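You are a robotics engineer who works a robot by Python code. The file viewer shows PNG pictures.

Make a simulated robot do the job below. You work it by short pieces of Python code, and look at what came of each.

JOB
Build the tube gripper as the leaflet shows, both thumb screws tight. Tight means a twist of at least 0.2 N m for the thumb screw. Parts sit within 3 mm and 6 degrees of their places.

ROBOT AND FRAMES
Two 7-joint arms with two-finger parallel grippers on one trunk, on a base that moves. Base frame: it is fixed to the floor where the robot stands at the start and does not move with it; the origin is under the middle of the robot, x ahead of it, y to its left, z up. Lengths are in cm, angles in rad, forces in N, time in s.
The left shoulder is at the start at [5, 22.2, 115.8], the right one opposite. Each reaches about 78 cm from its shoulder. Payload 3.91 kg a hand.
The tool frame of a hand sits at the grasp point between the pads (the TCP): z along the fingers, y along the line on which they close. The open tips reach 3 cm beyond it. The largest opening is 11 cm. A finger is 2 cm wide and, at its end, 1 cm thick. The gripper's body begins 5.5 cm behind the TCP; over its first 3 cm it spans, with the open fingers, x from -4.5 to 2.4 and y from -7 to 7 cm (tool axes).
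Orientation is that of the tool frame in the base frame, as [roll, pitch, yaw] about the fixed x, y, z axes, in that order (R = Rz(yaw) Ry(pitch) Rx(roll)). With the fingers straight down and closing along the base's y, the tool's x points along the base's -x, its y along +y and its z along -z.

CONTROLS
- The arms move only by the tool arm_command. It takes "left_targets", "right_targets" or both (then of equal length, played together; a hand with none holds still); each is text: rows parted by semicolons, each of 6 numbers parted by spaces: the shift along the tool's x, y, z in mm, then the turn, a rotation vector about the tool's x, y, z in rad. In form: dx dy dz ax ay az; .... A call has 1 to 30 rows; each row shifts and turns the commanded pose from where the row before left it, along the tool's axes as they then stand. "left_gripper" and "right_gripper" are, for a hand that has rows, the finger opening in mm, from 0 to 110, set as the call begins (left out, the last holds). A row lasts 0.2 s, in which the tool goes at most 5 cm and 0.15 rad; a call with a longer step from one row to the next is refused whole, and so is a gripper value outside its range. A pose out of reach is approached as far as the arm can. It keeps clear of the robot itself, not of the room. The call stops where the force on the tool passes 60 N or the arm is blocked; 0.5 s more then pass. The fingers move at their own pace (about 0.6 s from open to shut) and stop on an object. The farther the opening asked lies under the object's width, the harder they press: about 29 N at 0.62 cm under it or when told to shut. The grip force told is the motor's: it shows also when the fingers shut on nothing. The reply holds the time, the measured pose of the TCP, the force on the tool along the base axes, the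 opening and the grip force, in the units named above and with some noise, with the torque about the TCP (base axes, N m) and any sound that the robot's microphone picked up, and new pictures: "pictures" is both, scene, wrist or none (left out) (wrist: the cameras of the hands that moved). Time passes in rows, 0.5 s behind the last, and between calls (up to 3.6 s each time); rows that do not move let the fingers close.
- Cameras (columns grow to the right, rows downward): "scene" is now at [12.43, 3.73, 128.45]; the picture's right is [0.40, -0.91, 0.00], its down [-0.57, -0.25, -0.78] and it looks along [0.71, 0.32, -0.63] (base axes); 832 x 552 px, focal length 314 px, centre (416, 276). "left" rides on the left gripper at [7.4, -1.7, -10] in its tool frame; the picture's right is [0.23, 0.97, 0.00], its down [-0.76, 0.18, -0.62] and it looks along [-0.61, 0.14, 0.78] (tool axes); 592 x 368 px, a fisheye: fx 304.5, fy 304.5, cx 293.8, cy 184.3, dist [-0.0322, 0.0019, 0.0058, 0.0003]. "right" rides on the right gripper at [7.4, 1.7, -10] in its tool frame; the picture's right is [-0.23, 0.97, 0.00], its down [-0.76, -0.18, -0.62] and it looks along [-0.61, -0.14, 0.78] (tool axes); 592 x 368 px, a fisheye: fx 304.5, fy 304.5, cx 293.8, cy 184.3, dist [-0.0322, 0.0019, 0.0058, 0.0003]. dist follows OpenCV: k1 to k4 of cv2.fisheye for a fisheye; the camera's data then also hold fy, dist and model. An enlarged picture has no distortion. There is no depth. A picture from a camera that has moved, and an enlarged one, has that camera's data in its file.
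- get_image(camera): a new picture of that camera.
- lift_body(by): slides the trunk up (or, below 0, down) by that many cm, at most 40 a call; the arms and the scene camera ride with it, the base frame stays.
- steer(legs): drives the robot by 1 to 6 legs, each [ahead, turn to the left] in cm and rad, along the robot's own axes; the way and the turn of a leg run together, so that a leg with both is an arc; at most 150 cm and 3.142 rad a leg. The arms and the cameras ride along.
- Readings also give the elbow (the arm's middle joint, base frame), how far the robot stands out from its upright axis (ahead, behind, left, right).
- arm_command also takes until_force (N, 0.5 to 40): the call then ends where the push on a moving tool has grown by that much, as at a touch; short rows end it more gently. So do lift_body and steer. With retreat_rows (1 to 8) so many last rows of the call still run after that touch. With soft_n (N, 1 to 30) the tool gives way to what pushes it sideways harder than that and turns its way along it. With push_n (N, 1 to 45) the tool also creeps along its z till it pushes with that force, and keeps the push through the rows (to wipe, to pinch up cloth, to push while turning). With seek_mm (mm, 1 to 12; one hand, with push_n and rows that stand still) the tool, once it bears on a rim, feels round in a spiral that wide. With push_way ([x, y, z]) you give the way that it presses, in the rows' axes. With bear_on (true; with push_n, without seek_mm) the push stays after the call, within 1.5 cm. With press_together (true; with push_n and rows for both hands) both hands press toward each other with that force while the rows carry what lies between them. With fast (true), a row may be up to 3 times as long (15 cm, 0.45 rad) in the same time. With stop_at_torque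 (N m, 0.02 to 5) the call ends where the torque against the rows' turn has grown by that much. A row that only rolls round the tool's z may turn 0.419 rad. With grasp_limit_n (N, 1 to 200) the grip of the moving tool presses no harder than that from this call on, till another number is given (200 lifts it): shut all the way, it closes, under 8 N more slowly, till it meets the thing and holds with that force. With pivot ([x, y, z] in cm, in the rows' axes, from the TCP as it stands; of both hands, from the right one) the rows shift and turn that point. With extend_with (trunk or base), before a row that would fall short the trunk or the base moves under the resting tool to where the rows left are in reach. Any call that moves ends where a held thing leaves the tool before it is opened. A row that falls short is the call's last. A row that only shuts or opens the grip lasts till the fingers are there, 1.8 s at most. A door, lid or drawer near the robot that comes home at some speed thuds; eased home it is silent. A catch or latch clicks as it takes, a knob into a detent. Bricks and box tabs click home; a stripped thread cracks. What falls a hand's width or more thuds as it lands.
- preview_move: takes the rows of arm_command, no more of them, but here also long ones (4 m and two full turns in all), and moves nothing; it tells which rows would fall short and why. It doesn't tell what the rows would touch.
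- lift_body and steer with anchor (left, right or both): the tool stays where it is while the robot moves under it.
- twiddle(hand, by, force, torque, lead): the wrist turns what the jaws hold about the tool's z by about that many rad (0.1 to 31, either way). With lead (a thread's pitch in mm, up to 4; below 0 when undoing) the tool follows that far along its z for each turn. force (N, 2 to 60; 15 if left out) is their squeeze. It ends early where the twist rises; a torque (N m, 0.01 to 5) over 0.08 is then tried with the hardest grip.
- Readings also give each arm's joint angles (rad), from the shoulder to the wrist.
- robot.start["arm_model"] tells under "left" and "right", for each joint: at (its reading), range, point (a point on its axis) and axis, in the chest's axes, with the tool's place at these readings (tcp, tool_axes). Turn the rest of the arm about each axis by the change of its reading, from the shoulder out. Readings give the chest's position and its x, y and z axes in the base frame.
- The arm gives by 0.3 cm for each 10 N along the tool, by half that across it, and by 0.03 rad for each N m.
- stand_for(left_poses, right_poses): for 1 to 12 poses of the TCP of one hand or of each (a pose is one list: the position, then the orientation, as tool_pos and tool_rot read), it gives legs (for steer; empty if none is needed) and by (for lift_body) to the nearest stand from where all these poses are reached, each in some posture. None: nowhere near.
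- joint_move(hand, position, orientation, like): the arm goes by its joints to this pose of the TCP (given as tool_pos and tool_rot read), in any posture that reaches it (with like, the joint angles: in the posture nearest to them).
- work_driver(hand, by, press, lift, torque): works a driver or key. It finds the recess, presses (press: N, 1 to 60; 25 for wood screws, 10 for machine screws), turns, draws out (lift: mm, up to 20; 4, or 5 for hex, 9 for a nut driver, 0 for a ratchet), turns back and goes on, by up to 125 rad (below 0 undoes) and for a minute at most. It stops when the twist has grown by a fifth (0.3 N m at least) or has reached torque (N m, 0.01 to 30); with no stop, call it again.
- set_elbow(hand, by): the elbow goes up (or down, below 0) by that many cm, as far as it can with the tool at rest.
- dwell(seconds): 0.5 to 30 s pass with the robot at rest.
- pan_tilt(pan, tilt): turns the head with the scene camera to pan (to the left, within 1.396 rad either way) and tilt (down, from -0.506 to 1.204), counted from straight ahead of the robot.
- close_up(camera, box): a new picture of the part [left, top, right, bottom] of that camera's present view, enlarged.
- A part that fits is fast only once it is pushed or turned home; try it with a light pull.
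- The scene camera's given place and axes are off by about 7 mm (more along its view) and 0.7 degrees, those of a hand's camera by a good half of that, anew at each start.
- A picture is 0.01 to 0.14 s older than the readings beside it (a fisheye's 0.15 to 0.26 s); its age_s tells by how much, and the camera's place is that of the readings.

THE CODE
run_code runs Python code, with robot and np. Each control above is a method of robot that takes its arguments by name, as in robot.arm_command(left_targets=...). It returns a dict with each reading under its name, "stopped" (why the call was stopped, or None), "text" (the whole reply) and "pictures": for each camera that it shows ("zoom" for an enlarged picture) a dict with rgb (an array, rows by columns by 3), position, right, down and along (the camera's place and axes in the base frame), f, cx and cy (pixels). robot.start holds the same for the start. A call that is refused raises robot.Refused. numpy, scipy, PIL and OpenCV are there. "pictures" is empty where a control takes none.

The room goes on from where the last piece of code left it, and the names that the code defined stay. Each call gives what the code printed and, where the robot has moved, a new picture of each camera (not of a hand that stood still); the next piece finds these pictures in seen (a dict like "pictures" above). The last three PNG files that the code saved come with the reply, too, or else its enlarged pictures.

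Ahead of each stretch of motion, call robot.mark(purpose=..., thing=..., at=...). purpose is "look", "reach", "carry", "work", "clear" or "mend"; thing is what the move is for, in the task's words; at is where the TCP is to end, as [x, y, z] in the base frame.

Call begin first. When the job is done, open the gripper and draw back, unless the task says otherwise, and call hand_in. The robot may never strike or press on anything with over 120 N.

Request:
begin()

```text
The code runs in /workdir/runs/start0.
time_s: 0.0
left_tool_pos: [33.38, 37.39, 116.38]
left_tool_rot: [-3.141, 0.0, -3.141]
left_contact_force: [0.9, -0.6, -0.1]
left_wrist_torque: [0.0, 0.03, 0.0]
left_grip_width: 11.0
left_gripper_force: 0.0
left_joint angles: [0.017, 2.107, 0.291, 1.885, 2.176, -1.663, 0.421]
left_elbow: [6.7, 47.35, 131.35]
right_tool_pos: [40.2, 3.78, 116.01]
right_tool_rot: [3.141, 0.0, -3.141]
right_contact_force: [-0.1, -1.1, -0.9]
right_wrist_torque: [0.01, 0.04, 0.0]
right_grip_width: 11.02
right_gripper_force: 0.0
right_joint angles: [1.866, 0.075, -1.297, 1.382, -1.323, 1.906, -1.752]
right_elbow: [33.22, -22.54, 125.03]
trunk travel left (down, up): [-40.0, 8.2]
robot x, y, heading: [-0.22, -0.26, -0.006]
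stands out: [44.7, 29.3, 54.7, 29.3]
chest position: [0.02, 0.08, 115.83]
chest axes: [[1.0, 0.0, 0.0], [0.0, 1.0, 0.0], [0.0, 0.0, 1.0]]
head pan, tilt: [0.417, 0.677]
at 0 s; pictures: scene, right, left
```

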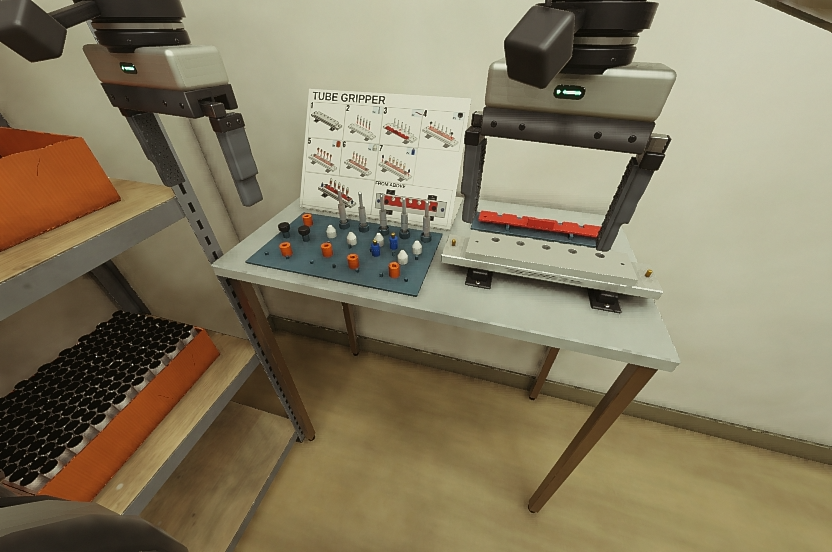

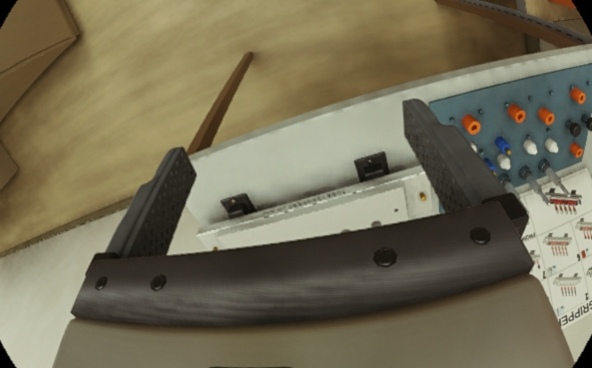

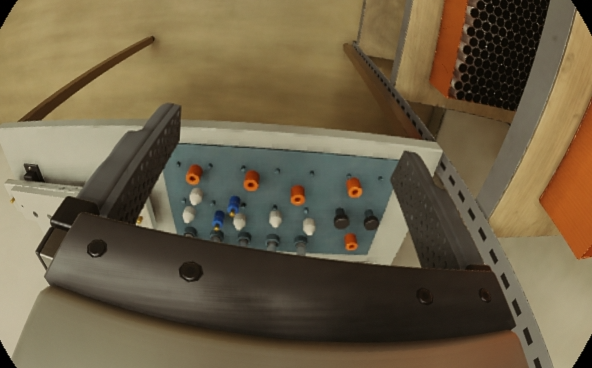

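```python
from PIL import Image
import cv2
def save(p,name):
    Image.fromarray(np.asarray(p['rgb']).astype(np.uint8)).save(name)
r=robot.close_up(camera='scene',box=[295,80,475,230])
print(r['text'])
p=r['pictures']['zoom']; print(p.keys(), p['rgb'].shape)
save(p,'a.png')
print(robot.start.keys())
print(robot.start['arm_model'])
```

```text
3.68 times; it has an f, cx and cy of its own
dict_keys(['position', 'right', 'down', 'along', 'f', 'cx', 'cy', 'age_s', 'rgb']) (552, 832, 3)
dict_keys(['stopped', 'text', 'time_s', 'left_tool_pos', 'left_tool_rot', 'left_contact_force', 'left_wrist_torque', 'left_grip_width', 'left_gripper_force', 'left_joint angles', 'left_elbow', 'right_tool_pos', 'right_tool_rot', 'right_contact_force', 'right_wrist_torque', 'right_grip_width', 'right_gripper_force', 'right_joint angles', 'right_elbow', 'trunk travel left (down, up)', 'robot x, y, heading', 'stands out', 'chest position', 'chest axes', 'head pan, tilt', 'pictures', 'arm_model'])
{'left': {'at': [0.01798, 2.10696, 0.29112, 1.88513, 2.17695, -1.66382, 0.4201], 'range': [[-1.15192, 2.96706], [-0.40143, 2.56563], [-2.56563, 2.56563], [0.03491, 2.51327], [-2.86234, 2.86234], [-2.00713, 2.00713], [-3.00197, 3.00197]], 'point': [[5.0, 15.78, 0.0], [5.0, 22.22, 0.0], [4.92, 29.9, 4.56], [6.63, 47.52, 15.73], [15.59, 45.33, 17.72], [33.4, 37.39, 19.54], [33.4, 37.39, 14.04]], 'axis': [[0.0, -1.0, 0.0], [0.9998, 0.0, 0.018], [0.0092, -0.8597, -0.5107], [0.3018, 0.4893, -0.8182], [-0.9094, 0.4053, -0.0931], [-0.4071, -0.9134, -0.0001], [-0.0002, 0.0, 1.0]], 'slides': [False, False, False, False, False, False, False], 'tcp': [33.4, 37.39, 0.54], 'tool_axes': [[-1.0, -0.0008, -0.0002], [-0.0008, 1.0, 0.0], [0.0002, 0.0, -1.0]]}, 'right': {'at': [1.86541, 0.07557, -1.29695, 1.38143, -1.32313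, 1.90642, -1.75231], 'range': [[-1.15192, 2.96706], [-0.40143, 2.56563], [-2.56563, 2.56563], [0.03491, 2.51327], [-2.86234, 2.86234], [-2.00713, 2.00713], [-3.00197, 3.00197]], 'point': [[5.0, -15.78, 0.0], [5.0, -22.22, 0.0], [13.52, -22.9, 2.59], [33.38, -22.55, 9.18], [36.83, -14.5, 12.68], [40.17, 3.69, 19.13], [40.17, 3.69, 13.63]], 'axis': [[0.0, -1.0, 0.0], [0.2904, 0.0, -0.9569], [0.9542, -0.0754, 0.2896], [-0.2991, -0.2697, 0.9153], [0.1706, 0.9286, 0.3294], [-0.9835, 0.1808, -0.0004], [0.0004, 0.0, -1.0]], 'slides': [False, False, False, False, False, False, False], 'tcp': [40.18, 3.69, 0.13], 'tool_axes': [[-1.0, 0.0003, -0.0004], [0.0003, 1.0, 0.0], [0.0004, 0.0, -1.0]]}}
at 0 s; pictures: a.png
```

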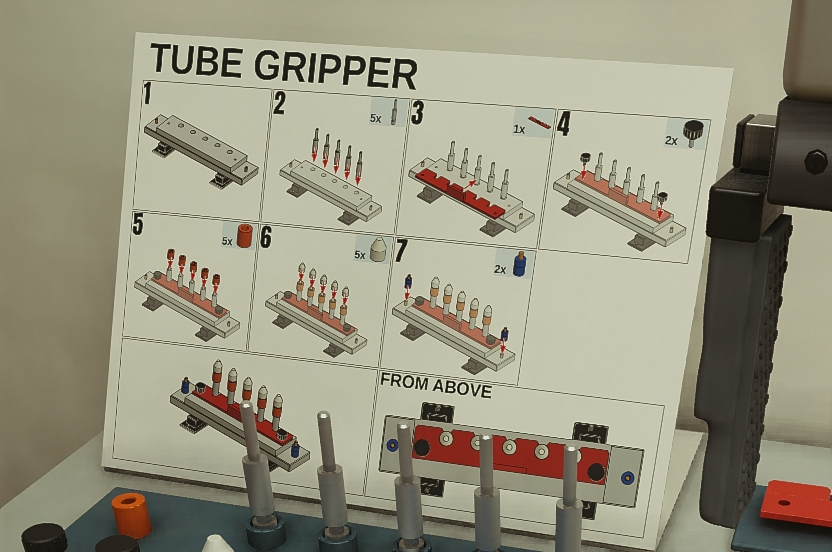

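```python
def zoom(cam,box,name=None):
    r=robot.close_up(camera=cam,box=box)
    p=r['pictures']['zoom']
    if name: save(p,name)
    return p
zoom('scene',[305,100,385,150],'a.png')
zoom('scene',[380,100,465,156],'b.png')
zoom('scene',[300,135,420,185],'c.png');
```

```text
at 0 s; pictures: a.png, b.png, c.png
```

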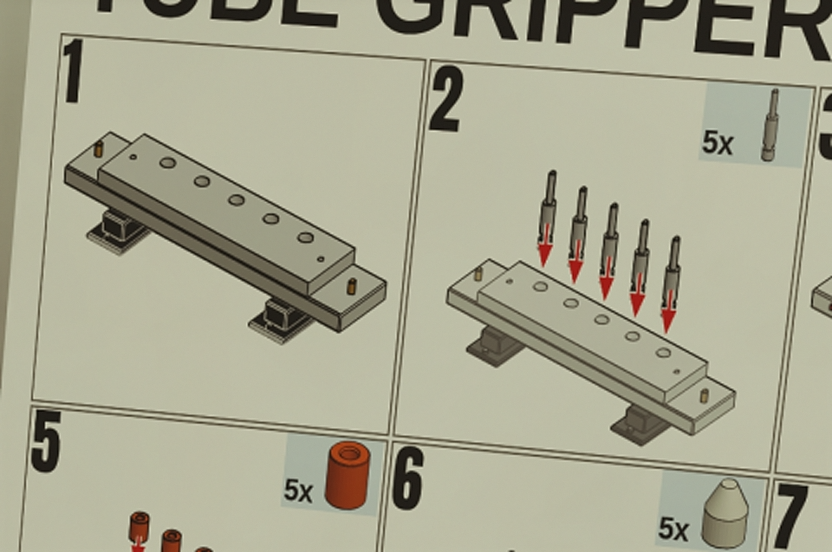

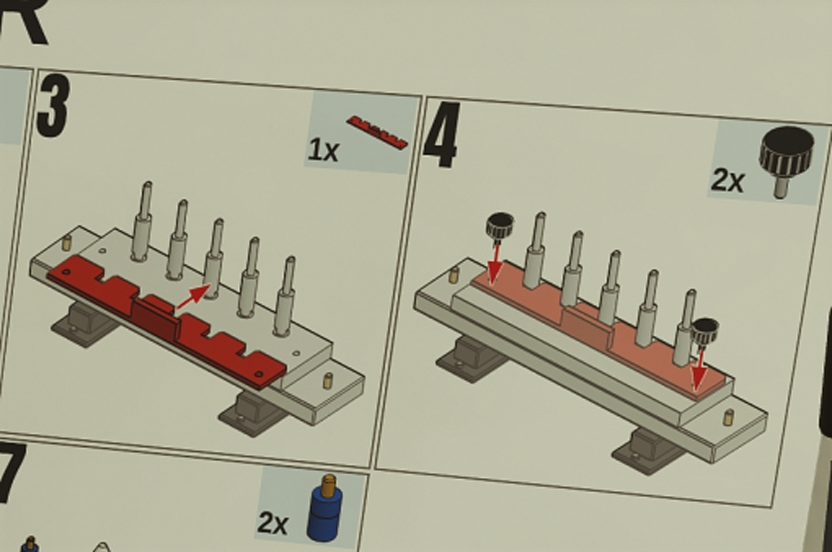

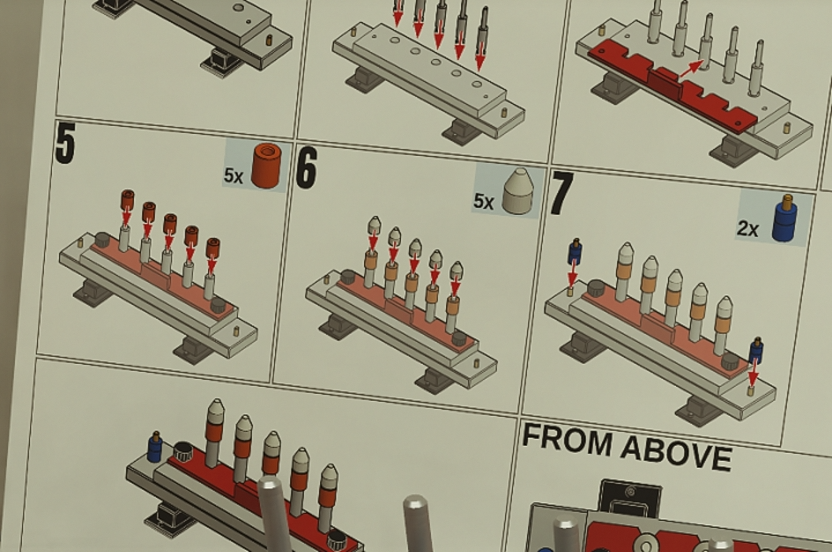

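```python
zoom('scene',[310,170,455,225],'a.png')
z1=zoom('scene',[240,180,450,305],'b.png')
z2=zoom('scene',[430,180,680,330],'c.png');
```

```text
at 0 s; pictures: a.png, b.png, c.png
```

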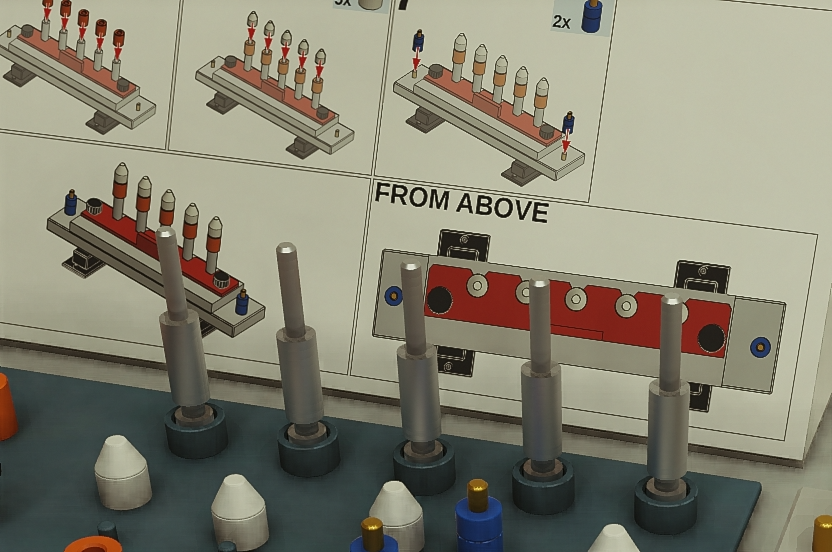

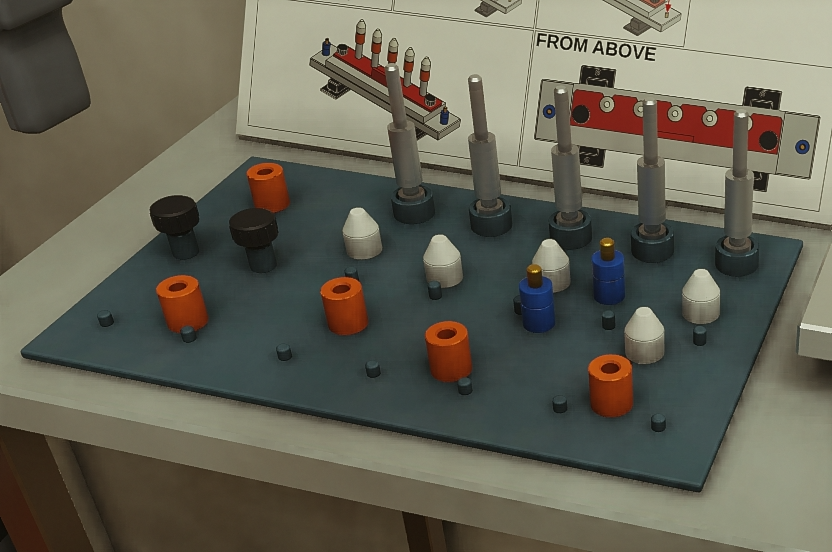

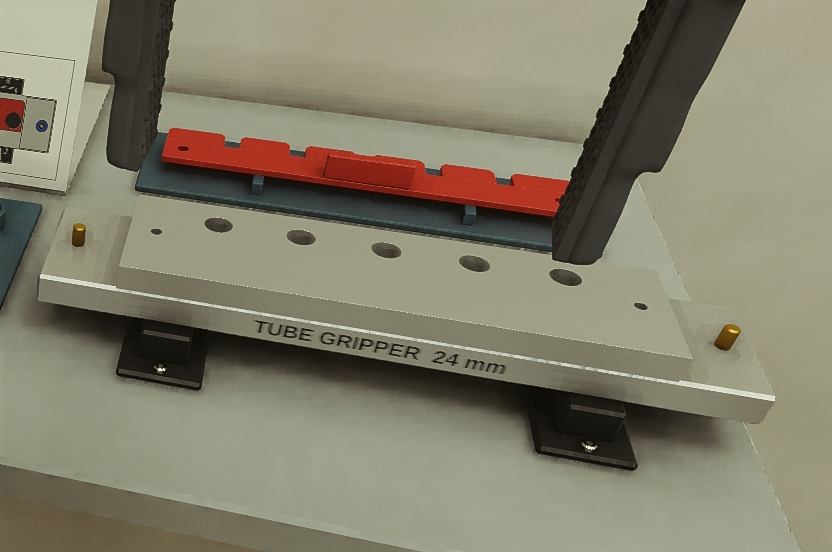

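```python
import pickle
from scipy.spatial.transform import Rotation as Rot
S0=robot.start['pictures']
for k,p in S0.items():
    print(k,{a:b for a,b in p.items() if a!='rgb'})
zl=zoom('left',[150,130,410,290],'a.png')
zr=zoom('right',[400,60,592,230],'b.png')
zr2=zoom('right',[180,130,460,280],'c.png')
print({a:b for a,b in zl.items() if a!='rgb'})
```

```text
scene {'position': array([ 12.43,   3.73, 128.45]), 'right': array([ 0.4049, -0.9143,  0.    ]), 'down': array([-0.5727, -0.2536, -0.7795]), 'along': array([ 0.7128,  0.3157, -0.6264]), 'f': 313.7, 'cx': 416.0, 'cy': 276.0, 'age_s': 0.019}
right {'position': array([ 32.8 ,   5.44, 125.92]), 'right': array([2.280e-01, 9.737e-01, 4.000e-04]), 'down': array([ 0.7604, -0.1783,  0.6245]), 'along': array([ 0.6081, -0.1421, -0.781 ]), 'f': 304.5, 'cx': 293.8, 'cy': 184.3, 'fy': 304.5, 'dist': array([-0.0322,  0.0019,  0.0058,  0.0003]), 'model': 'fisheye', 'age_s': 0.198}
left {'position': array([ 26.01,  35.7 , 126.36]), 'right': array([-2.275e-01,  9.738e-01, -1.000e-04]), 'down': array([0.7614, 0.1779, 0.6234]), 'along': array([ 0.607 ,  0.1417, -0.7819]), 'f': 304.5, 'cx': 293.8, 'cy': 184.3, 'fy': 304.5, 'dist': array([-0.0322,  0.0019,  0.0058,  0.0003]), 'model': 'fisheye', 'age_s': 0.159}
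{'position': array([ 26.01,  35.7 , 126.36]), 'right': array([-2.275e-01,  9.738e-01, -1.000e-04]), 'down': array([0.7614, 0.1779, 0.6234]), 'along': array([ 0.607 ,  0.1417, -0.7819]), 'f': 612.9, 'cx': 332.3, 'cy': 234.1, 'age_s': 0.159}
at 0 s; pictures: a.png, b.png, c.png
```

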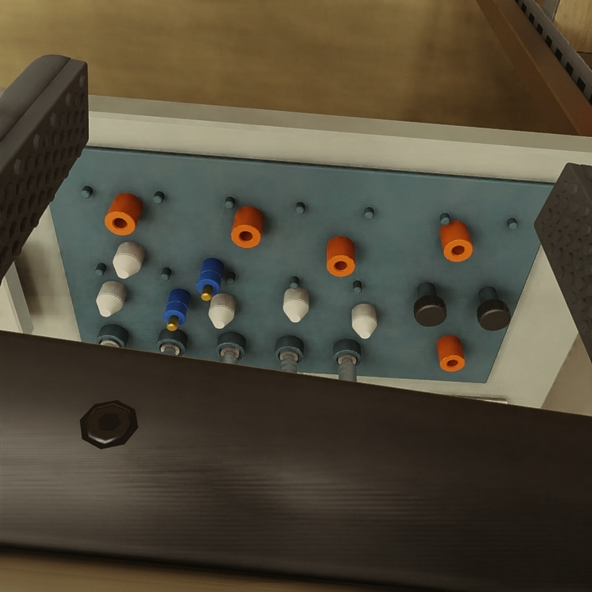

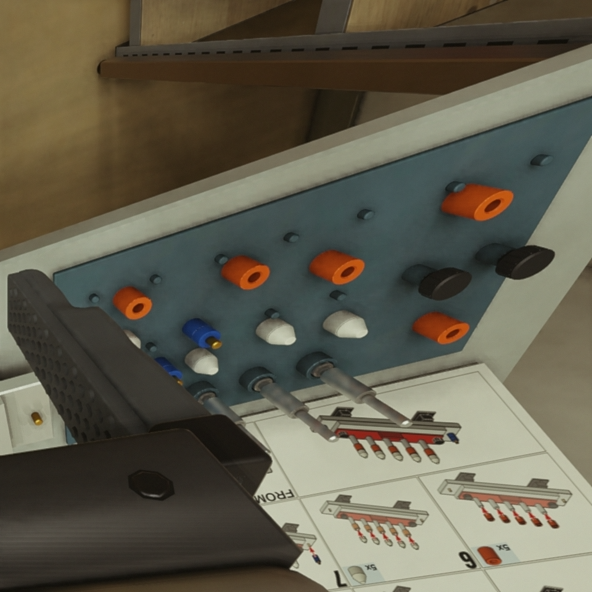

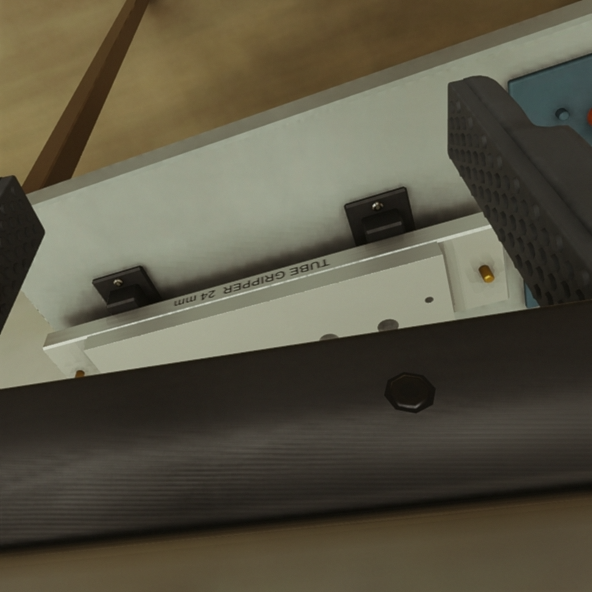

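```python
def ray(p,u,v):
    x=(u-p['cx'])/p['f']; y=(v-p['cy'])/p.get('fy',p['f'])
    if p.get('model')=='fisheye':
        td=np.hypot(x,y); k=p['dist']; th=td
        for i in range(20):
            th=td/(1+k[0]*th**2+k[1]*th**4+k[2]*th**6+k[3]*th**8)
        s=np.tan(th)/td if td>1e-9 else 1
        x*=s;y*=s
    d=x*np.array(p['right'])+y*np.array(p['down'])+np.array(p['along'])
    return np.array(p['position'],float),d/np.linalg.norm(d)
def proj(p,X):
    d=np.array(X,float)-p['position']
    x,y,z=d@p['right'],d@p['down'],d@p['along']
    x/=z;y/=z
    if p.get('model')=='fisheye':
        r=np.hypot(x,y);th=np.arctan(r);k=p['dist']
        td=th*(1+k[0]*th**2+k[1]*th**4+k[2]*th**6+k[3]*th**8)
        s=td/r if r>1e-9 else 1
        x*=s;y*=s
    return np.array([p['cx']+p['f']*x,p['cy']+p.get('fy',p['f'])*y])
def tri(obs):
    A=np.zeros((3,3));b=np.zeros(3);rs=[]
    for p,u,v in obs:
        o,d=ray(p,u,v);M=np.eye(3)-np.outer(d,d);A+=M;b+=M@o;rs.append((o,M))
    X=np.linalg.solve(A,b)
    return X,[round(float(np.linalg.norm(M@(X-o))),2) for o,M in rs]
def onz(p,u,v,z):
    o,d=ray(p,u,v);return o+d*(z-o[2])/d[2]
np.set_printoptions(precision=3,suppress=True,linewidth=160)
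F={'O1':[(z1,267,172),(zl,452,363),(zr,454,331)],
'O2':[(z1,180,286),(zl,458,248),(zr,493,205)],
'O3':[(z1,342,288),(zl,341,265),(zr,348,271)],
'O4':[(z1,447,333),(zl,246,236),(zr,254,277)],
'O5':[(z1,610,366),(zl,121,223),(zr,137,307)],
'T1':[(z1,174,208),(zl,494,316),(zr,530,264)],
'T2':[(z1,253,221),(zl,430,312),(zr,449,285)],
'B1':[(z1,534,268),(zl,206,297),(zr,218,345)],
'B2':[(z1,607,242),(zl,172,327)],
'W1':[(z1,358,211),(zl,367,335),(zr,365,331)],
'W2':[(z1,441,237),(zl,296,318),(zr,293,340)],
'P1':[(z1,391,67),(zr,407,423)],
'P2':[(z1,474,78),(zr,334,437)],
'studL':[(z2,79,227),(zr2,489,277)],
'scrL':[(z2,156,231),(zr2,429,299)],
'H1':[(z2,218,225),(zr2,388,325)],
'footL':[(z2,160,368),(zr2,377,206)],
'footR':[(z2,589,446),(zr2,118,284)],
'matFR':[(z1,701,490),(zr,54,272)],
}
for k,o in F.items(): print(k,*tri(o))
```

```text
O1 [64.12  55.187 92.057] [0.21, 0.02, 0.19]
O2 [52.127 51.263 91.913] [0.26, 0.16, 0.2]
O3 [55.585 43.292 91.872] [0.27, 0.06, 0.24]
O4 [54.423 35.951 91.827] [0.29, 0.03, 0.26]
O5 [55.268 27.085 91.769] [0.35, 0.03, 0.37]
T1 [57.571 56.224 92.659] [0.3, 0.21, 0.23]
T2 [58.245 51.132 92.644] [0.32, 0.16, 0.24]
B1 [59.853 33.856 93.164] [0.27, 0.04, 0.24]
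B2 [63.348 31.594 93.515] [0.02, 0.02]
W1 [62.116 47.039 92.278] [0.19, 0.01, 0.19]
W2 [61.553 41.01  92.313] [0.2, 0.08, 0.16]
P1 [67.917 47.606 98.579] [0.22, 0.22]
P2 [68.239 42.13  98.716] [0.27, 0.27]
studL [63.96  18.047 94.86 ] [0.31, 0.31]
scrL [64.633 13.567 95.39 ] [0.32, 0.32]
H1 [66.503 10.373 95.583] [0.31, 0.31]
footL [59.273 11.182 89.885] [0.31, 0.31]
footR [ 61.951 -11.004  90.232] [0.27, 0.27]
matFR [51.381 20.56  89.38 ] [0.24, 0.24]
at 0 s; pictures: none, as the robot has not moved
```

```python
s=S0['scene']
zt=89.2
for n,uv in {'tFL':(212,265),'tFR':(680,362),'tBR':(624,228)}.items(): print(n,onz(s,*uv,zt))
for n,uv in {'legFL':(312,438),'legFR':(533,512),'legBL':(356,354),'legBR':(532,398),'shelf':(300,438)}.items(): print(n,onz(s,*uv,0))
zp=95.4
for n,uv in {'sL':(156,231),'H1':(218,225),'H2':(301,237),'H3':(386,250),'H4':(474,263),'H5':(565,277),'sR':(640,306),'cFL':(119,265),'cFR':(691,358),'cBL':(135,196),'cBR':(657,269)}.items(): print(n,onz(z2,*uv,zp))
for n,uv in {'studL':(79,227),'studR':(733,329)}.items(): print(n,onz(z2,*uv,94.8))
for n,uv in {'combhL':(183,148),'combhR':(560,199)}.items():
    for z in (91,92,93): print(n,onz(z2,*uv,z))
for n,uv in {'FL':(22,354),'FR':(701,490),'BL':(252,157),'BR':(802,241)}.items(): print(n,onz(z1,*uv,89.5))
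for n,uv in {'P1':(391,67),'P2':(474,78),'P3':(561,89),'P4':(650,101),'P5':(741,113)}.items(): print(n,onz(z1,*uv,98.7))
zoom('scene',[465,195,545,245],'a.png');zoom('scene',[535,200,615,250],'b.png');zoom('scene',[385,190,445,250],'c.png');
```

```text
tFL [43.196 63.952 89.2  ]
tFR [ 54.317 -20.718  89.2  ]
tBR [ 95.16  -15.753  89.2  ]
legFL [47.735 64.632  0.   ]
legFR [ 58.285 -19.156   0.   ]
legBL [89.629 70.681  0.   ]
legBR [100.84  -12.993   0.   ]
shelf [45.802 68.998  0.   ]
sL [64.664 13.889 95.4  ]
H1 [66.785 10.717 95.4  ]
H2 [67.445  6.018 95.4  ]
H3 [68.021  1.355 95.4  ]
H4 [68.646 -3.301 95.4  ]
H5 [69.211 -7.949 95.4  ]
sR [ 67.88  -11.554  95.4  ]
cFL [60.394 14.844 95.4  ]
cFR [ 64.038 -13.601  95.4  ]
cBL [68.027 16.133 95.4  ]
cBR [ 72.135 -12.639  95.4  ]
studL [64.176 18.413 94.8  ]
studR [ 68.593 -16.168  94.8  ]
combhL [83.663 16.46  91.   ]
combhL [81.761 16.12  92.   ]
combhL [79.859 15.78  93.   ]
combhR [86.983 -9.305 91.   ]
combhR [84.992 -8.957 92.   ]
combhR [83.001 -8.609 93.   ]
FL [46.507 57.911 89.5  ]
FR [51.331 20.772 89.5  ]
BL [69.267 61.474 89.5  ]
BR [74.019 24.123 89.5  ]
P1 [68.051 47.82  98.7  ]
P2 [68.695 42.6   98.7  ]
P3 [69.409 37.343 98.7  ]
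P4 [70.031 32.097 98.7  ]
P5 [70.675 26.932 98.7  ]
at 0 s; pictures: a.png, b.png, c.png
```

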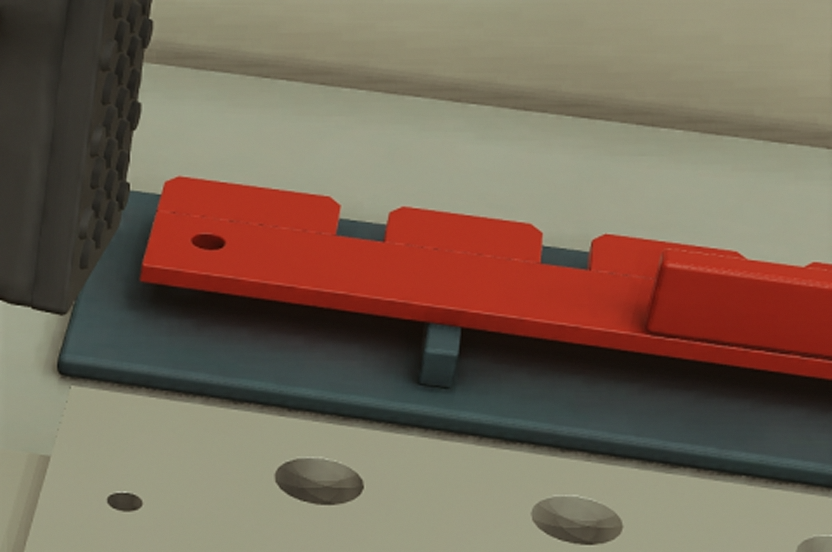

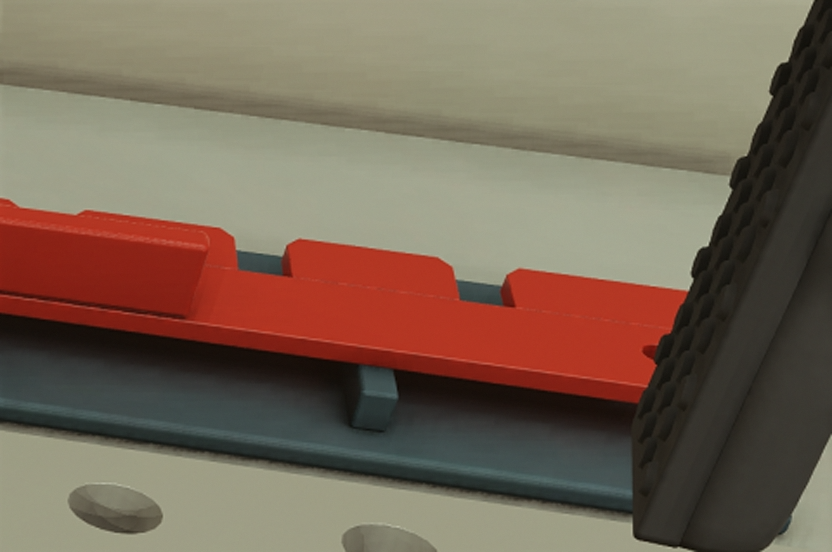

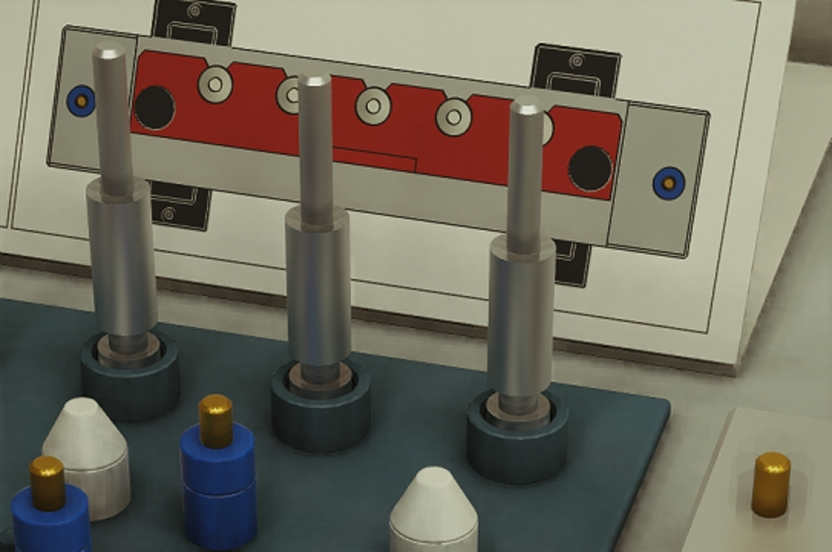

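```python
TH=0.129
def uv(X): return np.array([X[0]*np.cos(TH)+X[1]*np.sin(TH),-X[0]*np.sin(TH)+X[1]*np.cos(TH),X[2]])
def xy(U): return np.array([U[0]*np.cos(TH)-U[1]*np.sin(TH),U[0]*np.sin(TH)+U[1]*np.cos(TH),U[2]])
zq=zoom('scene',[295,80,475,230])
bl=onz(zq,103,468,89.3); br=onz(z1,832,227,89.3); print('leaf bottom',uv(bl),uv(br))
# top corners: same v as the bottom-left corner
o,d=ray(zq,136,32); t=(uv(bl)[1]-uv(o)[1])/uv(d)[1]; print('leaf TL',uv(o+t*d))
for n,(a,b,z) in {'O1':(267,172,91.9),'O2':(180,286,91.9),'O3':(342,288,91.9),'O4':(447,333,91.9),'O5':(610,366,91.9),'T1':(174,208,92.65),'T2':(253,221,92.65),'B1':(534,268,93.3),'B2':(607,242,93.3),'W1':(358,211,92.3),'W2':(441,237,92.3),'W3':(550,242,92.3),'W4':(644,310,92.3),'W5':(701,272,92.3)}.items(): print(n,uv(onz(z1,a,b,z)))
AM=robot.start['arm_model']
def fk(side,q):
    m=AM[side]; R=np.eye(3); t=np.zeros(3); pts=[]
    for i in range(7):
        a=np.array(m['axis'][i]);a=a/np.linalg.norm(a);p=np.array(m['point'][i])
        pts.append(R@p+t)
        Ri=Rot.from_rotvec(a*(q[i]-m['at'][i])).as_matrix()
        t=R@(p-Ri@p)+t; R=R@Ri
    return R@np.array(m['tcp'])+t, R@np.array(m['tool_axes']).T, pts
from scipy.optimize import least_squares
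def ik(side,P,R,q0):
    rg=np.array(AM[side]['range'])
    def f(q):
        p,r,_=fk(side,q)
        return np.r_[p-P,20*Rot.from_matrix(r@R.T).as_rotvec(),0.05*(q-q0)]
    s=least_squares(f,np.clip(q0,rg[:,0]+.06,rg[:,1]-.06),bounds=(rg[:,0]+.05,rg[:,1]-.05))
    return s.x,np.linalg.norm(s.fun[:6])
def Rdown(yaw): return Rot.from_euler('xyz',[np.pi,0,np.pi+yaw]).as_matrix()
def chest(X,R,b):
    Rz=Rot.from_euler('z',-b[2]).as_matrix()
    return Rz@(np.array(X)-[b[0],b[1],115.8]),Rz@R
for b in [(21,-2.9,-0.27),(21,-2,-0.2)]:
  print(b)
  q0=np.array(AM['left']['at'])
  for n,U,y in [('P1',(73.6,38.6,96),0),('P1up',(73.6,38.6,108),0),('O1',(70.7,46.5,93.5),0),('O2',(58.3,44,93.5),0),('O5',(58.3,19.7,93.5),0),('H5',(67.6,-16.8,100),0),('H5up',(67.6,-16.8,112),0),('stR',(66,-25,98),0),('comb+',(83,-7.4,96),1.57),('comb-',(83,-7.4,96),-1.57),('comb-up',(83,-7.4,111),-1.57)]:
    P,R=chest(xy(U),Rdown(TH+y),b); q,e=ik('left',P,R,q0); print(n,q.round(2),round(e,2),fk('left',q)[2][3].round(0))
```

```text
leaf bottom [79.369 54.981 89.3  ] [78.972 13.061 89.3  ]
leaf TL [ 94.299  54.981 115.449]
O1 [71.198 47.003 91.9  ]
O2 [58.614 44.54  91.9  ]
O3 [60.901 36.13  91.9  ]
O4 [58.698 28.951 91.9  ]
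O5 [58.412 20.072 91.9  ]
T1 [64.657 48.861 92.65 ]
T2 [64.654 43.692 92.65 ]
B1 [63.633 26.102 93.3  ]
B2 [67.191 23.31  93.3  ]
W1 [67.888 38.897 92.3  ]
W2 [66.602 33.019 92.3  ]
W3 [67.836 26.959 92.3  ]
W4 [62.95  19.814 92.3  ]
W5 [67.258 18.019 92.3  ]
(21, -2.9, -0.27)
P1 [ 0.02  1.89 -0.47  1.4   1.99 -1.22  0.07] 0.0 [ 7. 51.  8.]
P1up [ 0.17  1.94 -0.27  1.32  1.95 -1.57  0.07] 0.0 [ 5. 50. 10.]
O1 [ 0.09  1.9  -0.76  1.24  2.16 -1.11 -0.23] 0.0 [ 6. 51.  9.]
O2 [ 0.43  2.24 -1.3   1.79  2.19 -0.82 -0.2 ] 0.0 [-2. 47. 16.]
O5 [ 0.11  2.13 -0.59  2.37  1.7  -0.88  0.95] 0.0 [ 5. 48. 15.]
H5 [-1.1   2.52  1.1   1.81  1.89 -1.12  1.46] 6.02 [28. 38. 11.]
H5up [-1.1   2.52  1.42  1.68  1.95 -1.47  1.45] 5.48 [28. 38. 11.]
stR [-1.1   2.52  1.08  1.89  1.84 -0.9   1.54] 12.32 [28. 38. 11.]
comb+ [-1.1   2.52  0.8   1.41  2.04 -1.02  2.52] 5.38 [28. 39. 10.]
comb- [-1.1   2.52  0.8   1.41  2.04 -1.02 -0.62] 5.39 [28. 39. 10.]
comb-up [-1.1   2.52  1.22  1.21  1.93 -1.51 -0.64] 4.03 [28. 38. 11.]
(21, -2, -0.2)
P1 [-0.31  1.79  0.02  1.39  1.84 -1.32  0.15] 0.0 [ 9. 51.  6.]
P1up [-0.14  1.93  0.07  1.31  1.93 -1.58  0.11] 0.0 [ 8. 50. 10.]
O1 [-0.05  1.81 -0.44  1.25  1.98 -1.21 -0.11] 0.0 [ 7. 51.  6.]
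O2 [ 0.33  2.19 -1.12  1.82  2.14 -0.83 -0.11] 0.0 [ 1. 47. 15.]
O5 [-0.02  1.94 -0.31  2.34  1.62 -1.08  1.03] 0.0 [ 7. 50. 10.]
H5 [-1.1   2.52  1.12  1.85  1.87 -1.03  1.44] 8.93 [28. 38. 11.]
H5up [-1.1   2.52  1.42  1.73  1.95 -1.36  1.42] 8.31 [28. 38. 11.]
stR [-1.1   2.52  1.1   1.93  1.83 -0.83  1.52] 15.31 [28. 38. 11.]
comb+ [-1.1   2.52  0.85  1.49  1.99 -0.95  2.55] 8.27 [28. 38. 10.]
comb- [-1.1   2.52  0.85  1.49  1.99 -0.95 -0.59] 8.27 [28. 38. 10.]
comb-up [-1.1   2.52  1.24  1.31  1.93 -1.4  -0.61] 6.85 [28. 38. 11.]
at 0 s; pictures: 015_zoom.png
```

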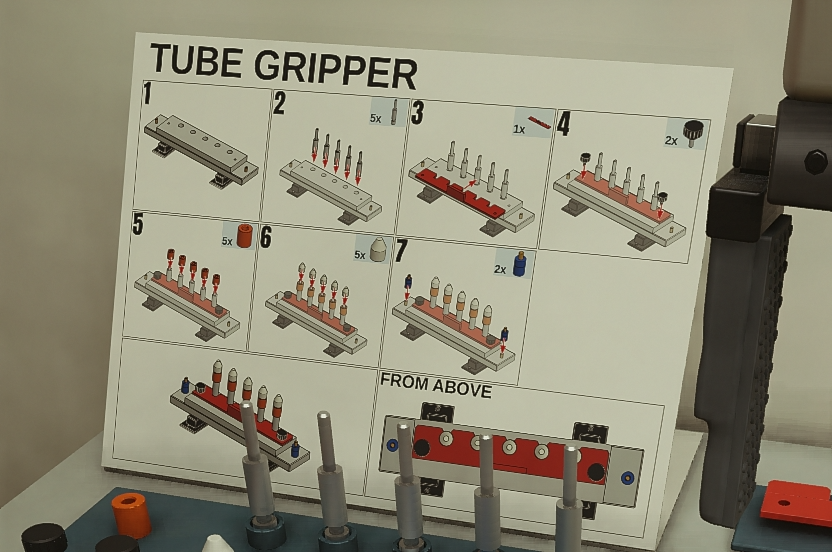

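```python
KEY=[('P1',(73.6,38.6,96),0),('P1up',(73.6,38.6,106),0),('O1',(71.2,47,93.5),0),('T1',(64.6,48.9,94),0),('T1up',(64.6,48.9,106),0),('O2',(58.3,44,93.5),0),('O5',(58.3,19.7,93.5),0),('H1',(67.6,2,100),0),('H5',(67.6,-16.8,100),0),('H5up',(67.6,-16.8,112),0),('stR',(66,-25,98),0),('comb-',(83,-7.4,96),-1.57),('comb-up',(83,-7.4,108),-1.57)]
def chest(X,R,b):
    Rz=Rot.from_euler('z',-b[2]).as_matrix()
    return Rz@(np.array(X)-[b[0],b[1],b[3] if len(b)>3 else 115.8]),Rz@R
for b in [(21,-2.9,-0.27,115.8),(21,-2.9,-0.27,122),(23,-1.5,-0.13,120)]:
  print(b)
  q0=np.array([1.3,0.7,-1.2,1.5,1.8,-1.5,0.8])
  for n,U,y in KEY:
    P,R=chest(xy(U),Rdown(TH+y),b); q,e=ik('left',P,R,q0); pts=fk('left',q)[2]; print(n,q.round(2),round(e,2),pts[3].round(0),round(np.linalg.norm(pts[5]-pts[1]),1))
def rpy(R): return list(Rot.from_matrix(R).as_euler('xyz'))
r=robot.stand_for(left_poses=[list(xy(U))+rpy(Rdown(TH+y)) for n,U,y in KEY[:12]])
print(r['text'])
```

```text
(21, -2.9, -0.27, 115.8)
P1 [ 1.23  1.66 -1.29  1.4   1.61 -1.51  0.14] 0.0 [ 5. 52.  1.] 47.4
P1up [ 1.39  1.61 -1.09  1.34  1.51 -1.87  0.13] 0.0 [ 6. 52.  1.] 48.3
O1 [ 1.19  1.72 -1.39  1.19  1.7  -1.4  -0.14] 0.0 [ 3. 52.  1.] 50.8
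T1 [ 1.25  1.94 -1.51  1.39  1.73 -1.36 -0.16] 0.0 [-3. 51.  3.] 47.5
T1up [ 1.33  1.93 -1.14  1.35  1.61 -1.79 -0.16] 0.0 [-3. 51.  3.] 48.3
O2 [ 1.28  2.16 -1.57  1.79  1.68 -1.29  0.01] 0.0 [-9. 48.  4.] 39.8
O5 [ 1.2   1.82 -1.39  2.37  1.5  -1.38  0.97] 0.0 [ 0. 52.  2.] 25.7
H1 [ 1.4   1.03 -1.26  1.97  1.56 -1.76  1.32] 0.0 [22. 47. -2.] 35.8
H5 [ 1.52  0.41 -1.4   1.52  1.52 -1.72  1.5 ] 0.0 [33. 32. -1.] 45.2
H5up [ 1.76  0.36 -1.34  1.39  1.7  -1.9   1.47] 0.0 [33. 31.  6.] 47.6
stR [ 1.52  0.14 -1.45  1.25  1.49 -1.66  1.5 ] 0.0 [35. 24. -1.] 49.9
comb- [ 1.5   0.5  -1.46  1.    1.48 -1.6  -0.67] 0.0 [32. 35. -2.] 53.4
comb-up [ 1.71  0.44 -1.41  0.9   1.53 -1.82 -0.71] 0.0 [32. 33.  4.] 54.5
(21, -2.9, -0.27, 122)
P1 [ 1.13  1.63 -1.4   1.37  1.65 -1.31  0.13] 0.0 [ 5. 52.  0.] 48.0
P1up [ 1.28  1.66 -1.21  1.39  1.58 -1.64  0.14] 0.0 [ 5. 52.  1.] 47.5
O1 [ 1.08  1.66 -1.51  1.14  1.8  -1.2  -0.17] 0.0 [ 5. 52.  0.] 51.5
T1 [ 1.18  1.87 -1.67  1.35  1.8  -1.15 -0.18] 0.0 [-2. 51.  2.] 48.3
T1up [ 1.3   1.96 -1.34  1.39  1.67 -1.57 -0.15] 0.0 [-4. 51.  3.] 47.5
O2 [ 1.19  2.08 -1.73  1.74  1.69 -1.05  0.02] 0.0 [-7. 49.  5.] 40.7
O5 [ 1.06  1.74 -1.51  2.31  1.32 -1.19  1.02] 0.0 [ 2. 52.  2.] 27.2
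H1 [ 1.28  1.03 -1.31  1.97  1.43 -1.63  1.31] 0.0 [21. 47. -4.] 35.8
H5 [ 1.4   0.42 -1.43  1.52  1.41 -1.63  1.49] 0.0 [33. 33. -4.] 45.2
H5up [ 1.64  0.4  -1.37  1.48  1.61 -1.81  1.49] 0.0 [33. 32.  2.] 46.0
stR [ 1.41  0.14 -1.49  1.23  1.4  -1.57  1.49] 0.0 [34. 24. -5.] 50.1
comb- [ 1.41  0.48 -1.5   0.96  1.45 -1.49 -0.69] 0.0 [32. 34. -4.] 53.8
comb-up [ 1.6   0.48 -1.43  0.98  1.51 -1.71 -0.68] 0.0 [32. 34.  1.] 53.6
(23, -1.5, -0.13, 120)
P1 [ 1.18  1.47 -1.31  1.44  1.55 -1.45  0.22] 0.0 [10. 52. -1.] 46.7
P1up [ 1.37  1.46 -1.17  1.44  1.52 -1.76  0.22] 0.0 [10. 52. -0.] 46.7
O1 [ 1.12  1.54 -1.37  1.25  1.64 -1.33 -0.04] 0.0 [ 8. 52. -1.] 49.8
T1 [ 1.15  1.77 -1.49  1.46  1.69 -1.25 -0.06] 0.0 [ 2. 52.  2.] 46.2
T1up [ 1.3   1.81 -1.22  1.48  1.62 -1.67 -0.05] 0.0 [ 0. 52.  2.] 46.0
O2 [ 1.16  1.97 -1.57  1.84  1.62 -1.16  0.12] 0.0 [-4. 50.  4.] 38.6
O5 [ 1.09  1.53 -1.4   2.34  1.34 -1.36  1.09] 0.0 [ 8. 52. -1.] 26.6
H1 [ 1.36  0.8  -1.35  1.91  1.46 -1.69  1.35] 0.0 [27. 42. -4.] 37.1
H5 [ 1.47  0.18 -1.46  1.4   1.46 -1.64  1.46] 0.0 [34. 26. -3.] 47.4
H5up [ 1.7   0.15 -1.38  1.32  1.65 -1.8   1.45] 0.0 [34. 25.  4.] 48.7
stR [ 1.46 -0.11 -1.51  1.07  1.44 -1.58  1.43] 0.0 [34. 17. -3.] 52.4
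comb- [ 1.46  0.23 -1.51  0.83  1.47 -1.52 -0.71] 0.0 [34. 27. -3.] 55.2
comb-up [ 1.65  0.22 -1.45  0.81  1.53 -1.73 -0.72] 0.0 [34. 27.  3.] 55.4
legs: [[0.0, 0.464], [16.77, 0.0], [0.0, -1.511]]
by: 0.0
at 0 s; pictures: scene
```

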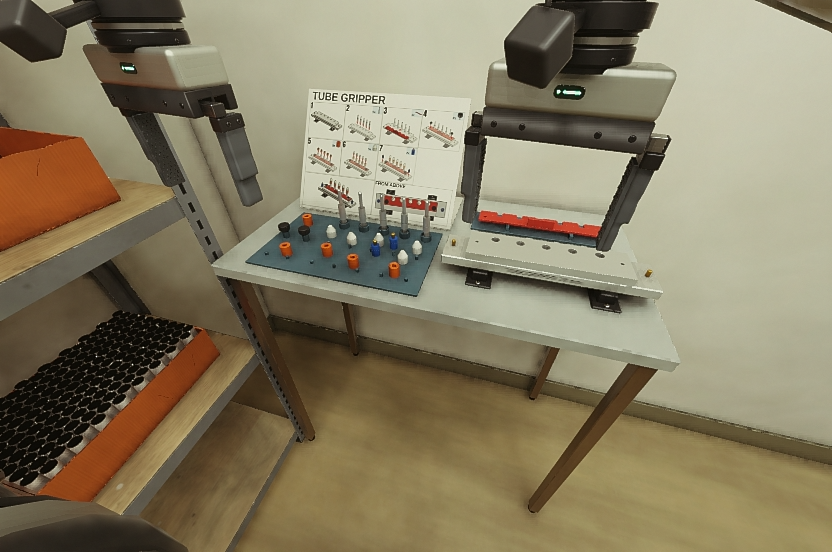

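```python
robot.mark(purpose='reach',thing='pins on the mat (stand at the table)',at=[62.9,26.3,116.4])
r=robot.steer(legs=[[22.3,-0.22]])
print(r['text'])
```

```text
time_s: 2.1
left_tool_pos: [63.1, 26.34, 116.38]
left_tool_rot: [3.142, 0.001, 2.914]
left_contact_force: [0.7, 0.9, -0.7]
left_wrist_torque: [-0.03, 0.0, -0.02]
left_grip_width: 11.0
left_gripper_force: 0.1
left_joint angles: [0.017, 2.107, 0.291, 1.885, 2.176, -1.663, 0.419]
left_elbow: [39.78, 42.19, 131.52]
right_tool_pos: [62.07, -8.03, 116.06]
right_tool_rot: [-3.141, 0.001, 2.913]
right_contact_force: [-0.8, -1.1, -0.5]
right_wrist_torque: [0.02, -0.01, -0.01]
right_grip_width: 11.02
right_gripper_force: 0.1
right_joint angles: [1.866, 0.075, -1.297, 1.382, -1.323, 1.906, -1.752]
right_elbow: [49.48, -31.56, 125.16]
trunk travel left (down, up): [-40.0, 8.2]
robot x, y, heading: [22.17, -2.78, -0.226]
stands out: [44.6, 29.3, 54.8, 29.3]
chest position: [22.03, -2.49, 115.9]
chest axes: [[0.974, -0.2263, 0.0002], [0.2263, 0.974, -0.0001], [-0.0002, 0.0001, 1.0]]
head pan, tilt: [0.417, 0.677]
at 2 s; pictures: scene, right, left
```

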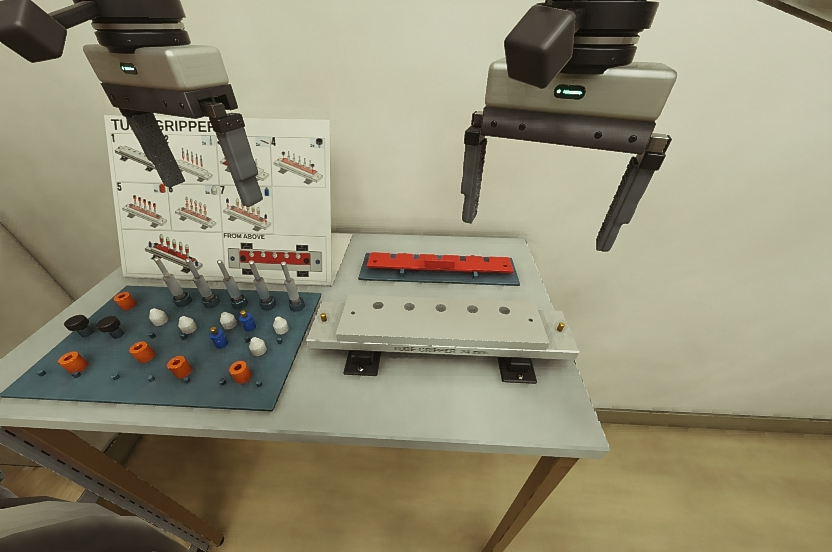

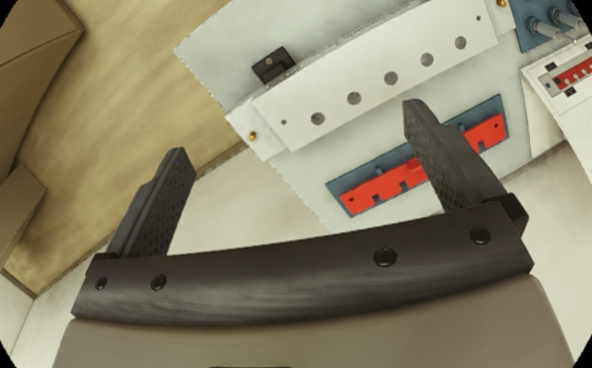

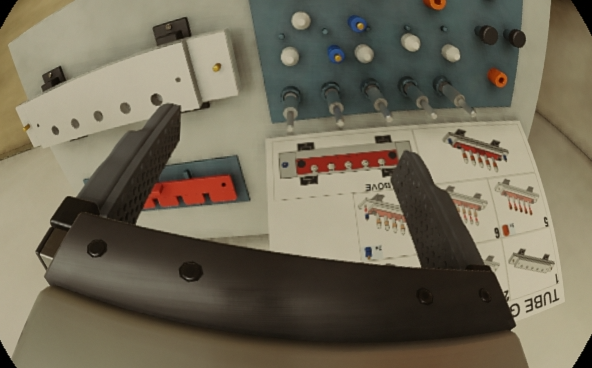

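```python
R1=r; S1=dict(seen)
def Tof(r,side): return np.array(r[side+'_tool_pos'],float),Rot.from_euler('xyz',r[side+'_tool_rot']).as_matrix()
s1a=zoom('scene',[300,270,445,366],'a.png')
s1b=zoom('scene',[435,270,590,373],'b.png')
s1c=zoom('scene',[355,225,530,300],'c.png')
for p in (s1a,): print({a:b for a,b in p.items() if a!='rgb'})
```

```text
{'position': array([ 35.  ,  -1.67, 128.45]), 'right': array([ 0.188, -0.982,  0.   ]), 'down': array([-0.615, -0.118, -0.78 ]), 'along': array([ 0.766,  0.146, -0.626]), 'f': 1800.1, 'cx': 665.6, 'cy': 35.0, 'age_s': 0.037}
at 2 s; pictures: a.png, b.png, c.png
```

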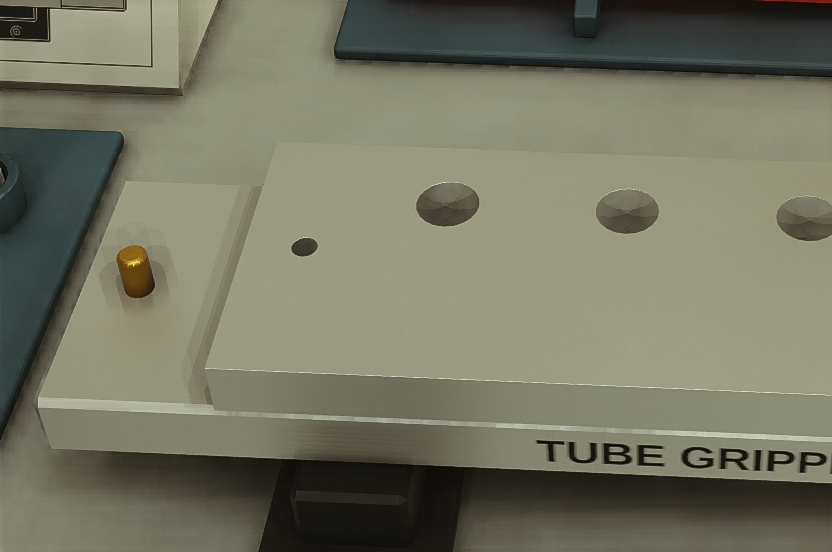

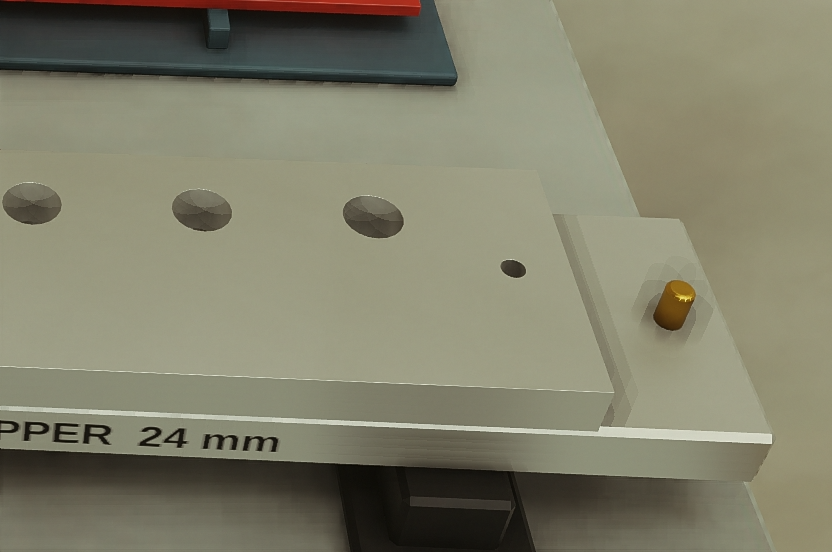

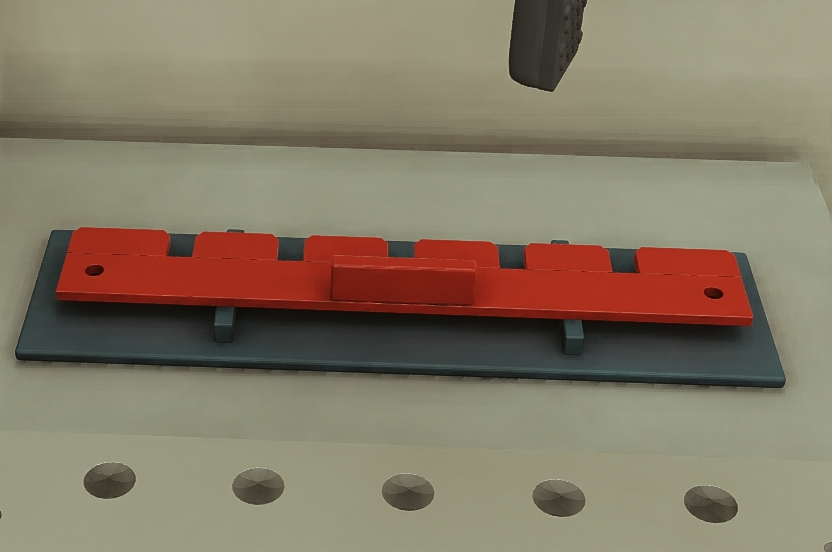

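```python
s1d=zoom('scene',[190,250,330,343],'a.png')
s1e=zoom('scene',[50,250,210,356],'b.png')
s1f=zoom('scene',[40,310,290,420],'c.png')
```

```text
at 2 s; pictures: a.png, b.png, c.png
```

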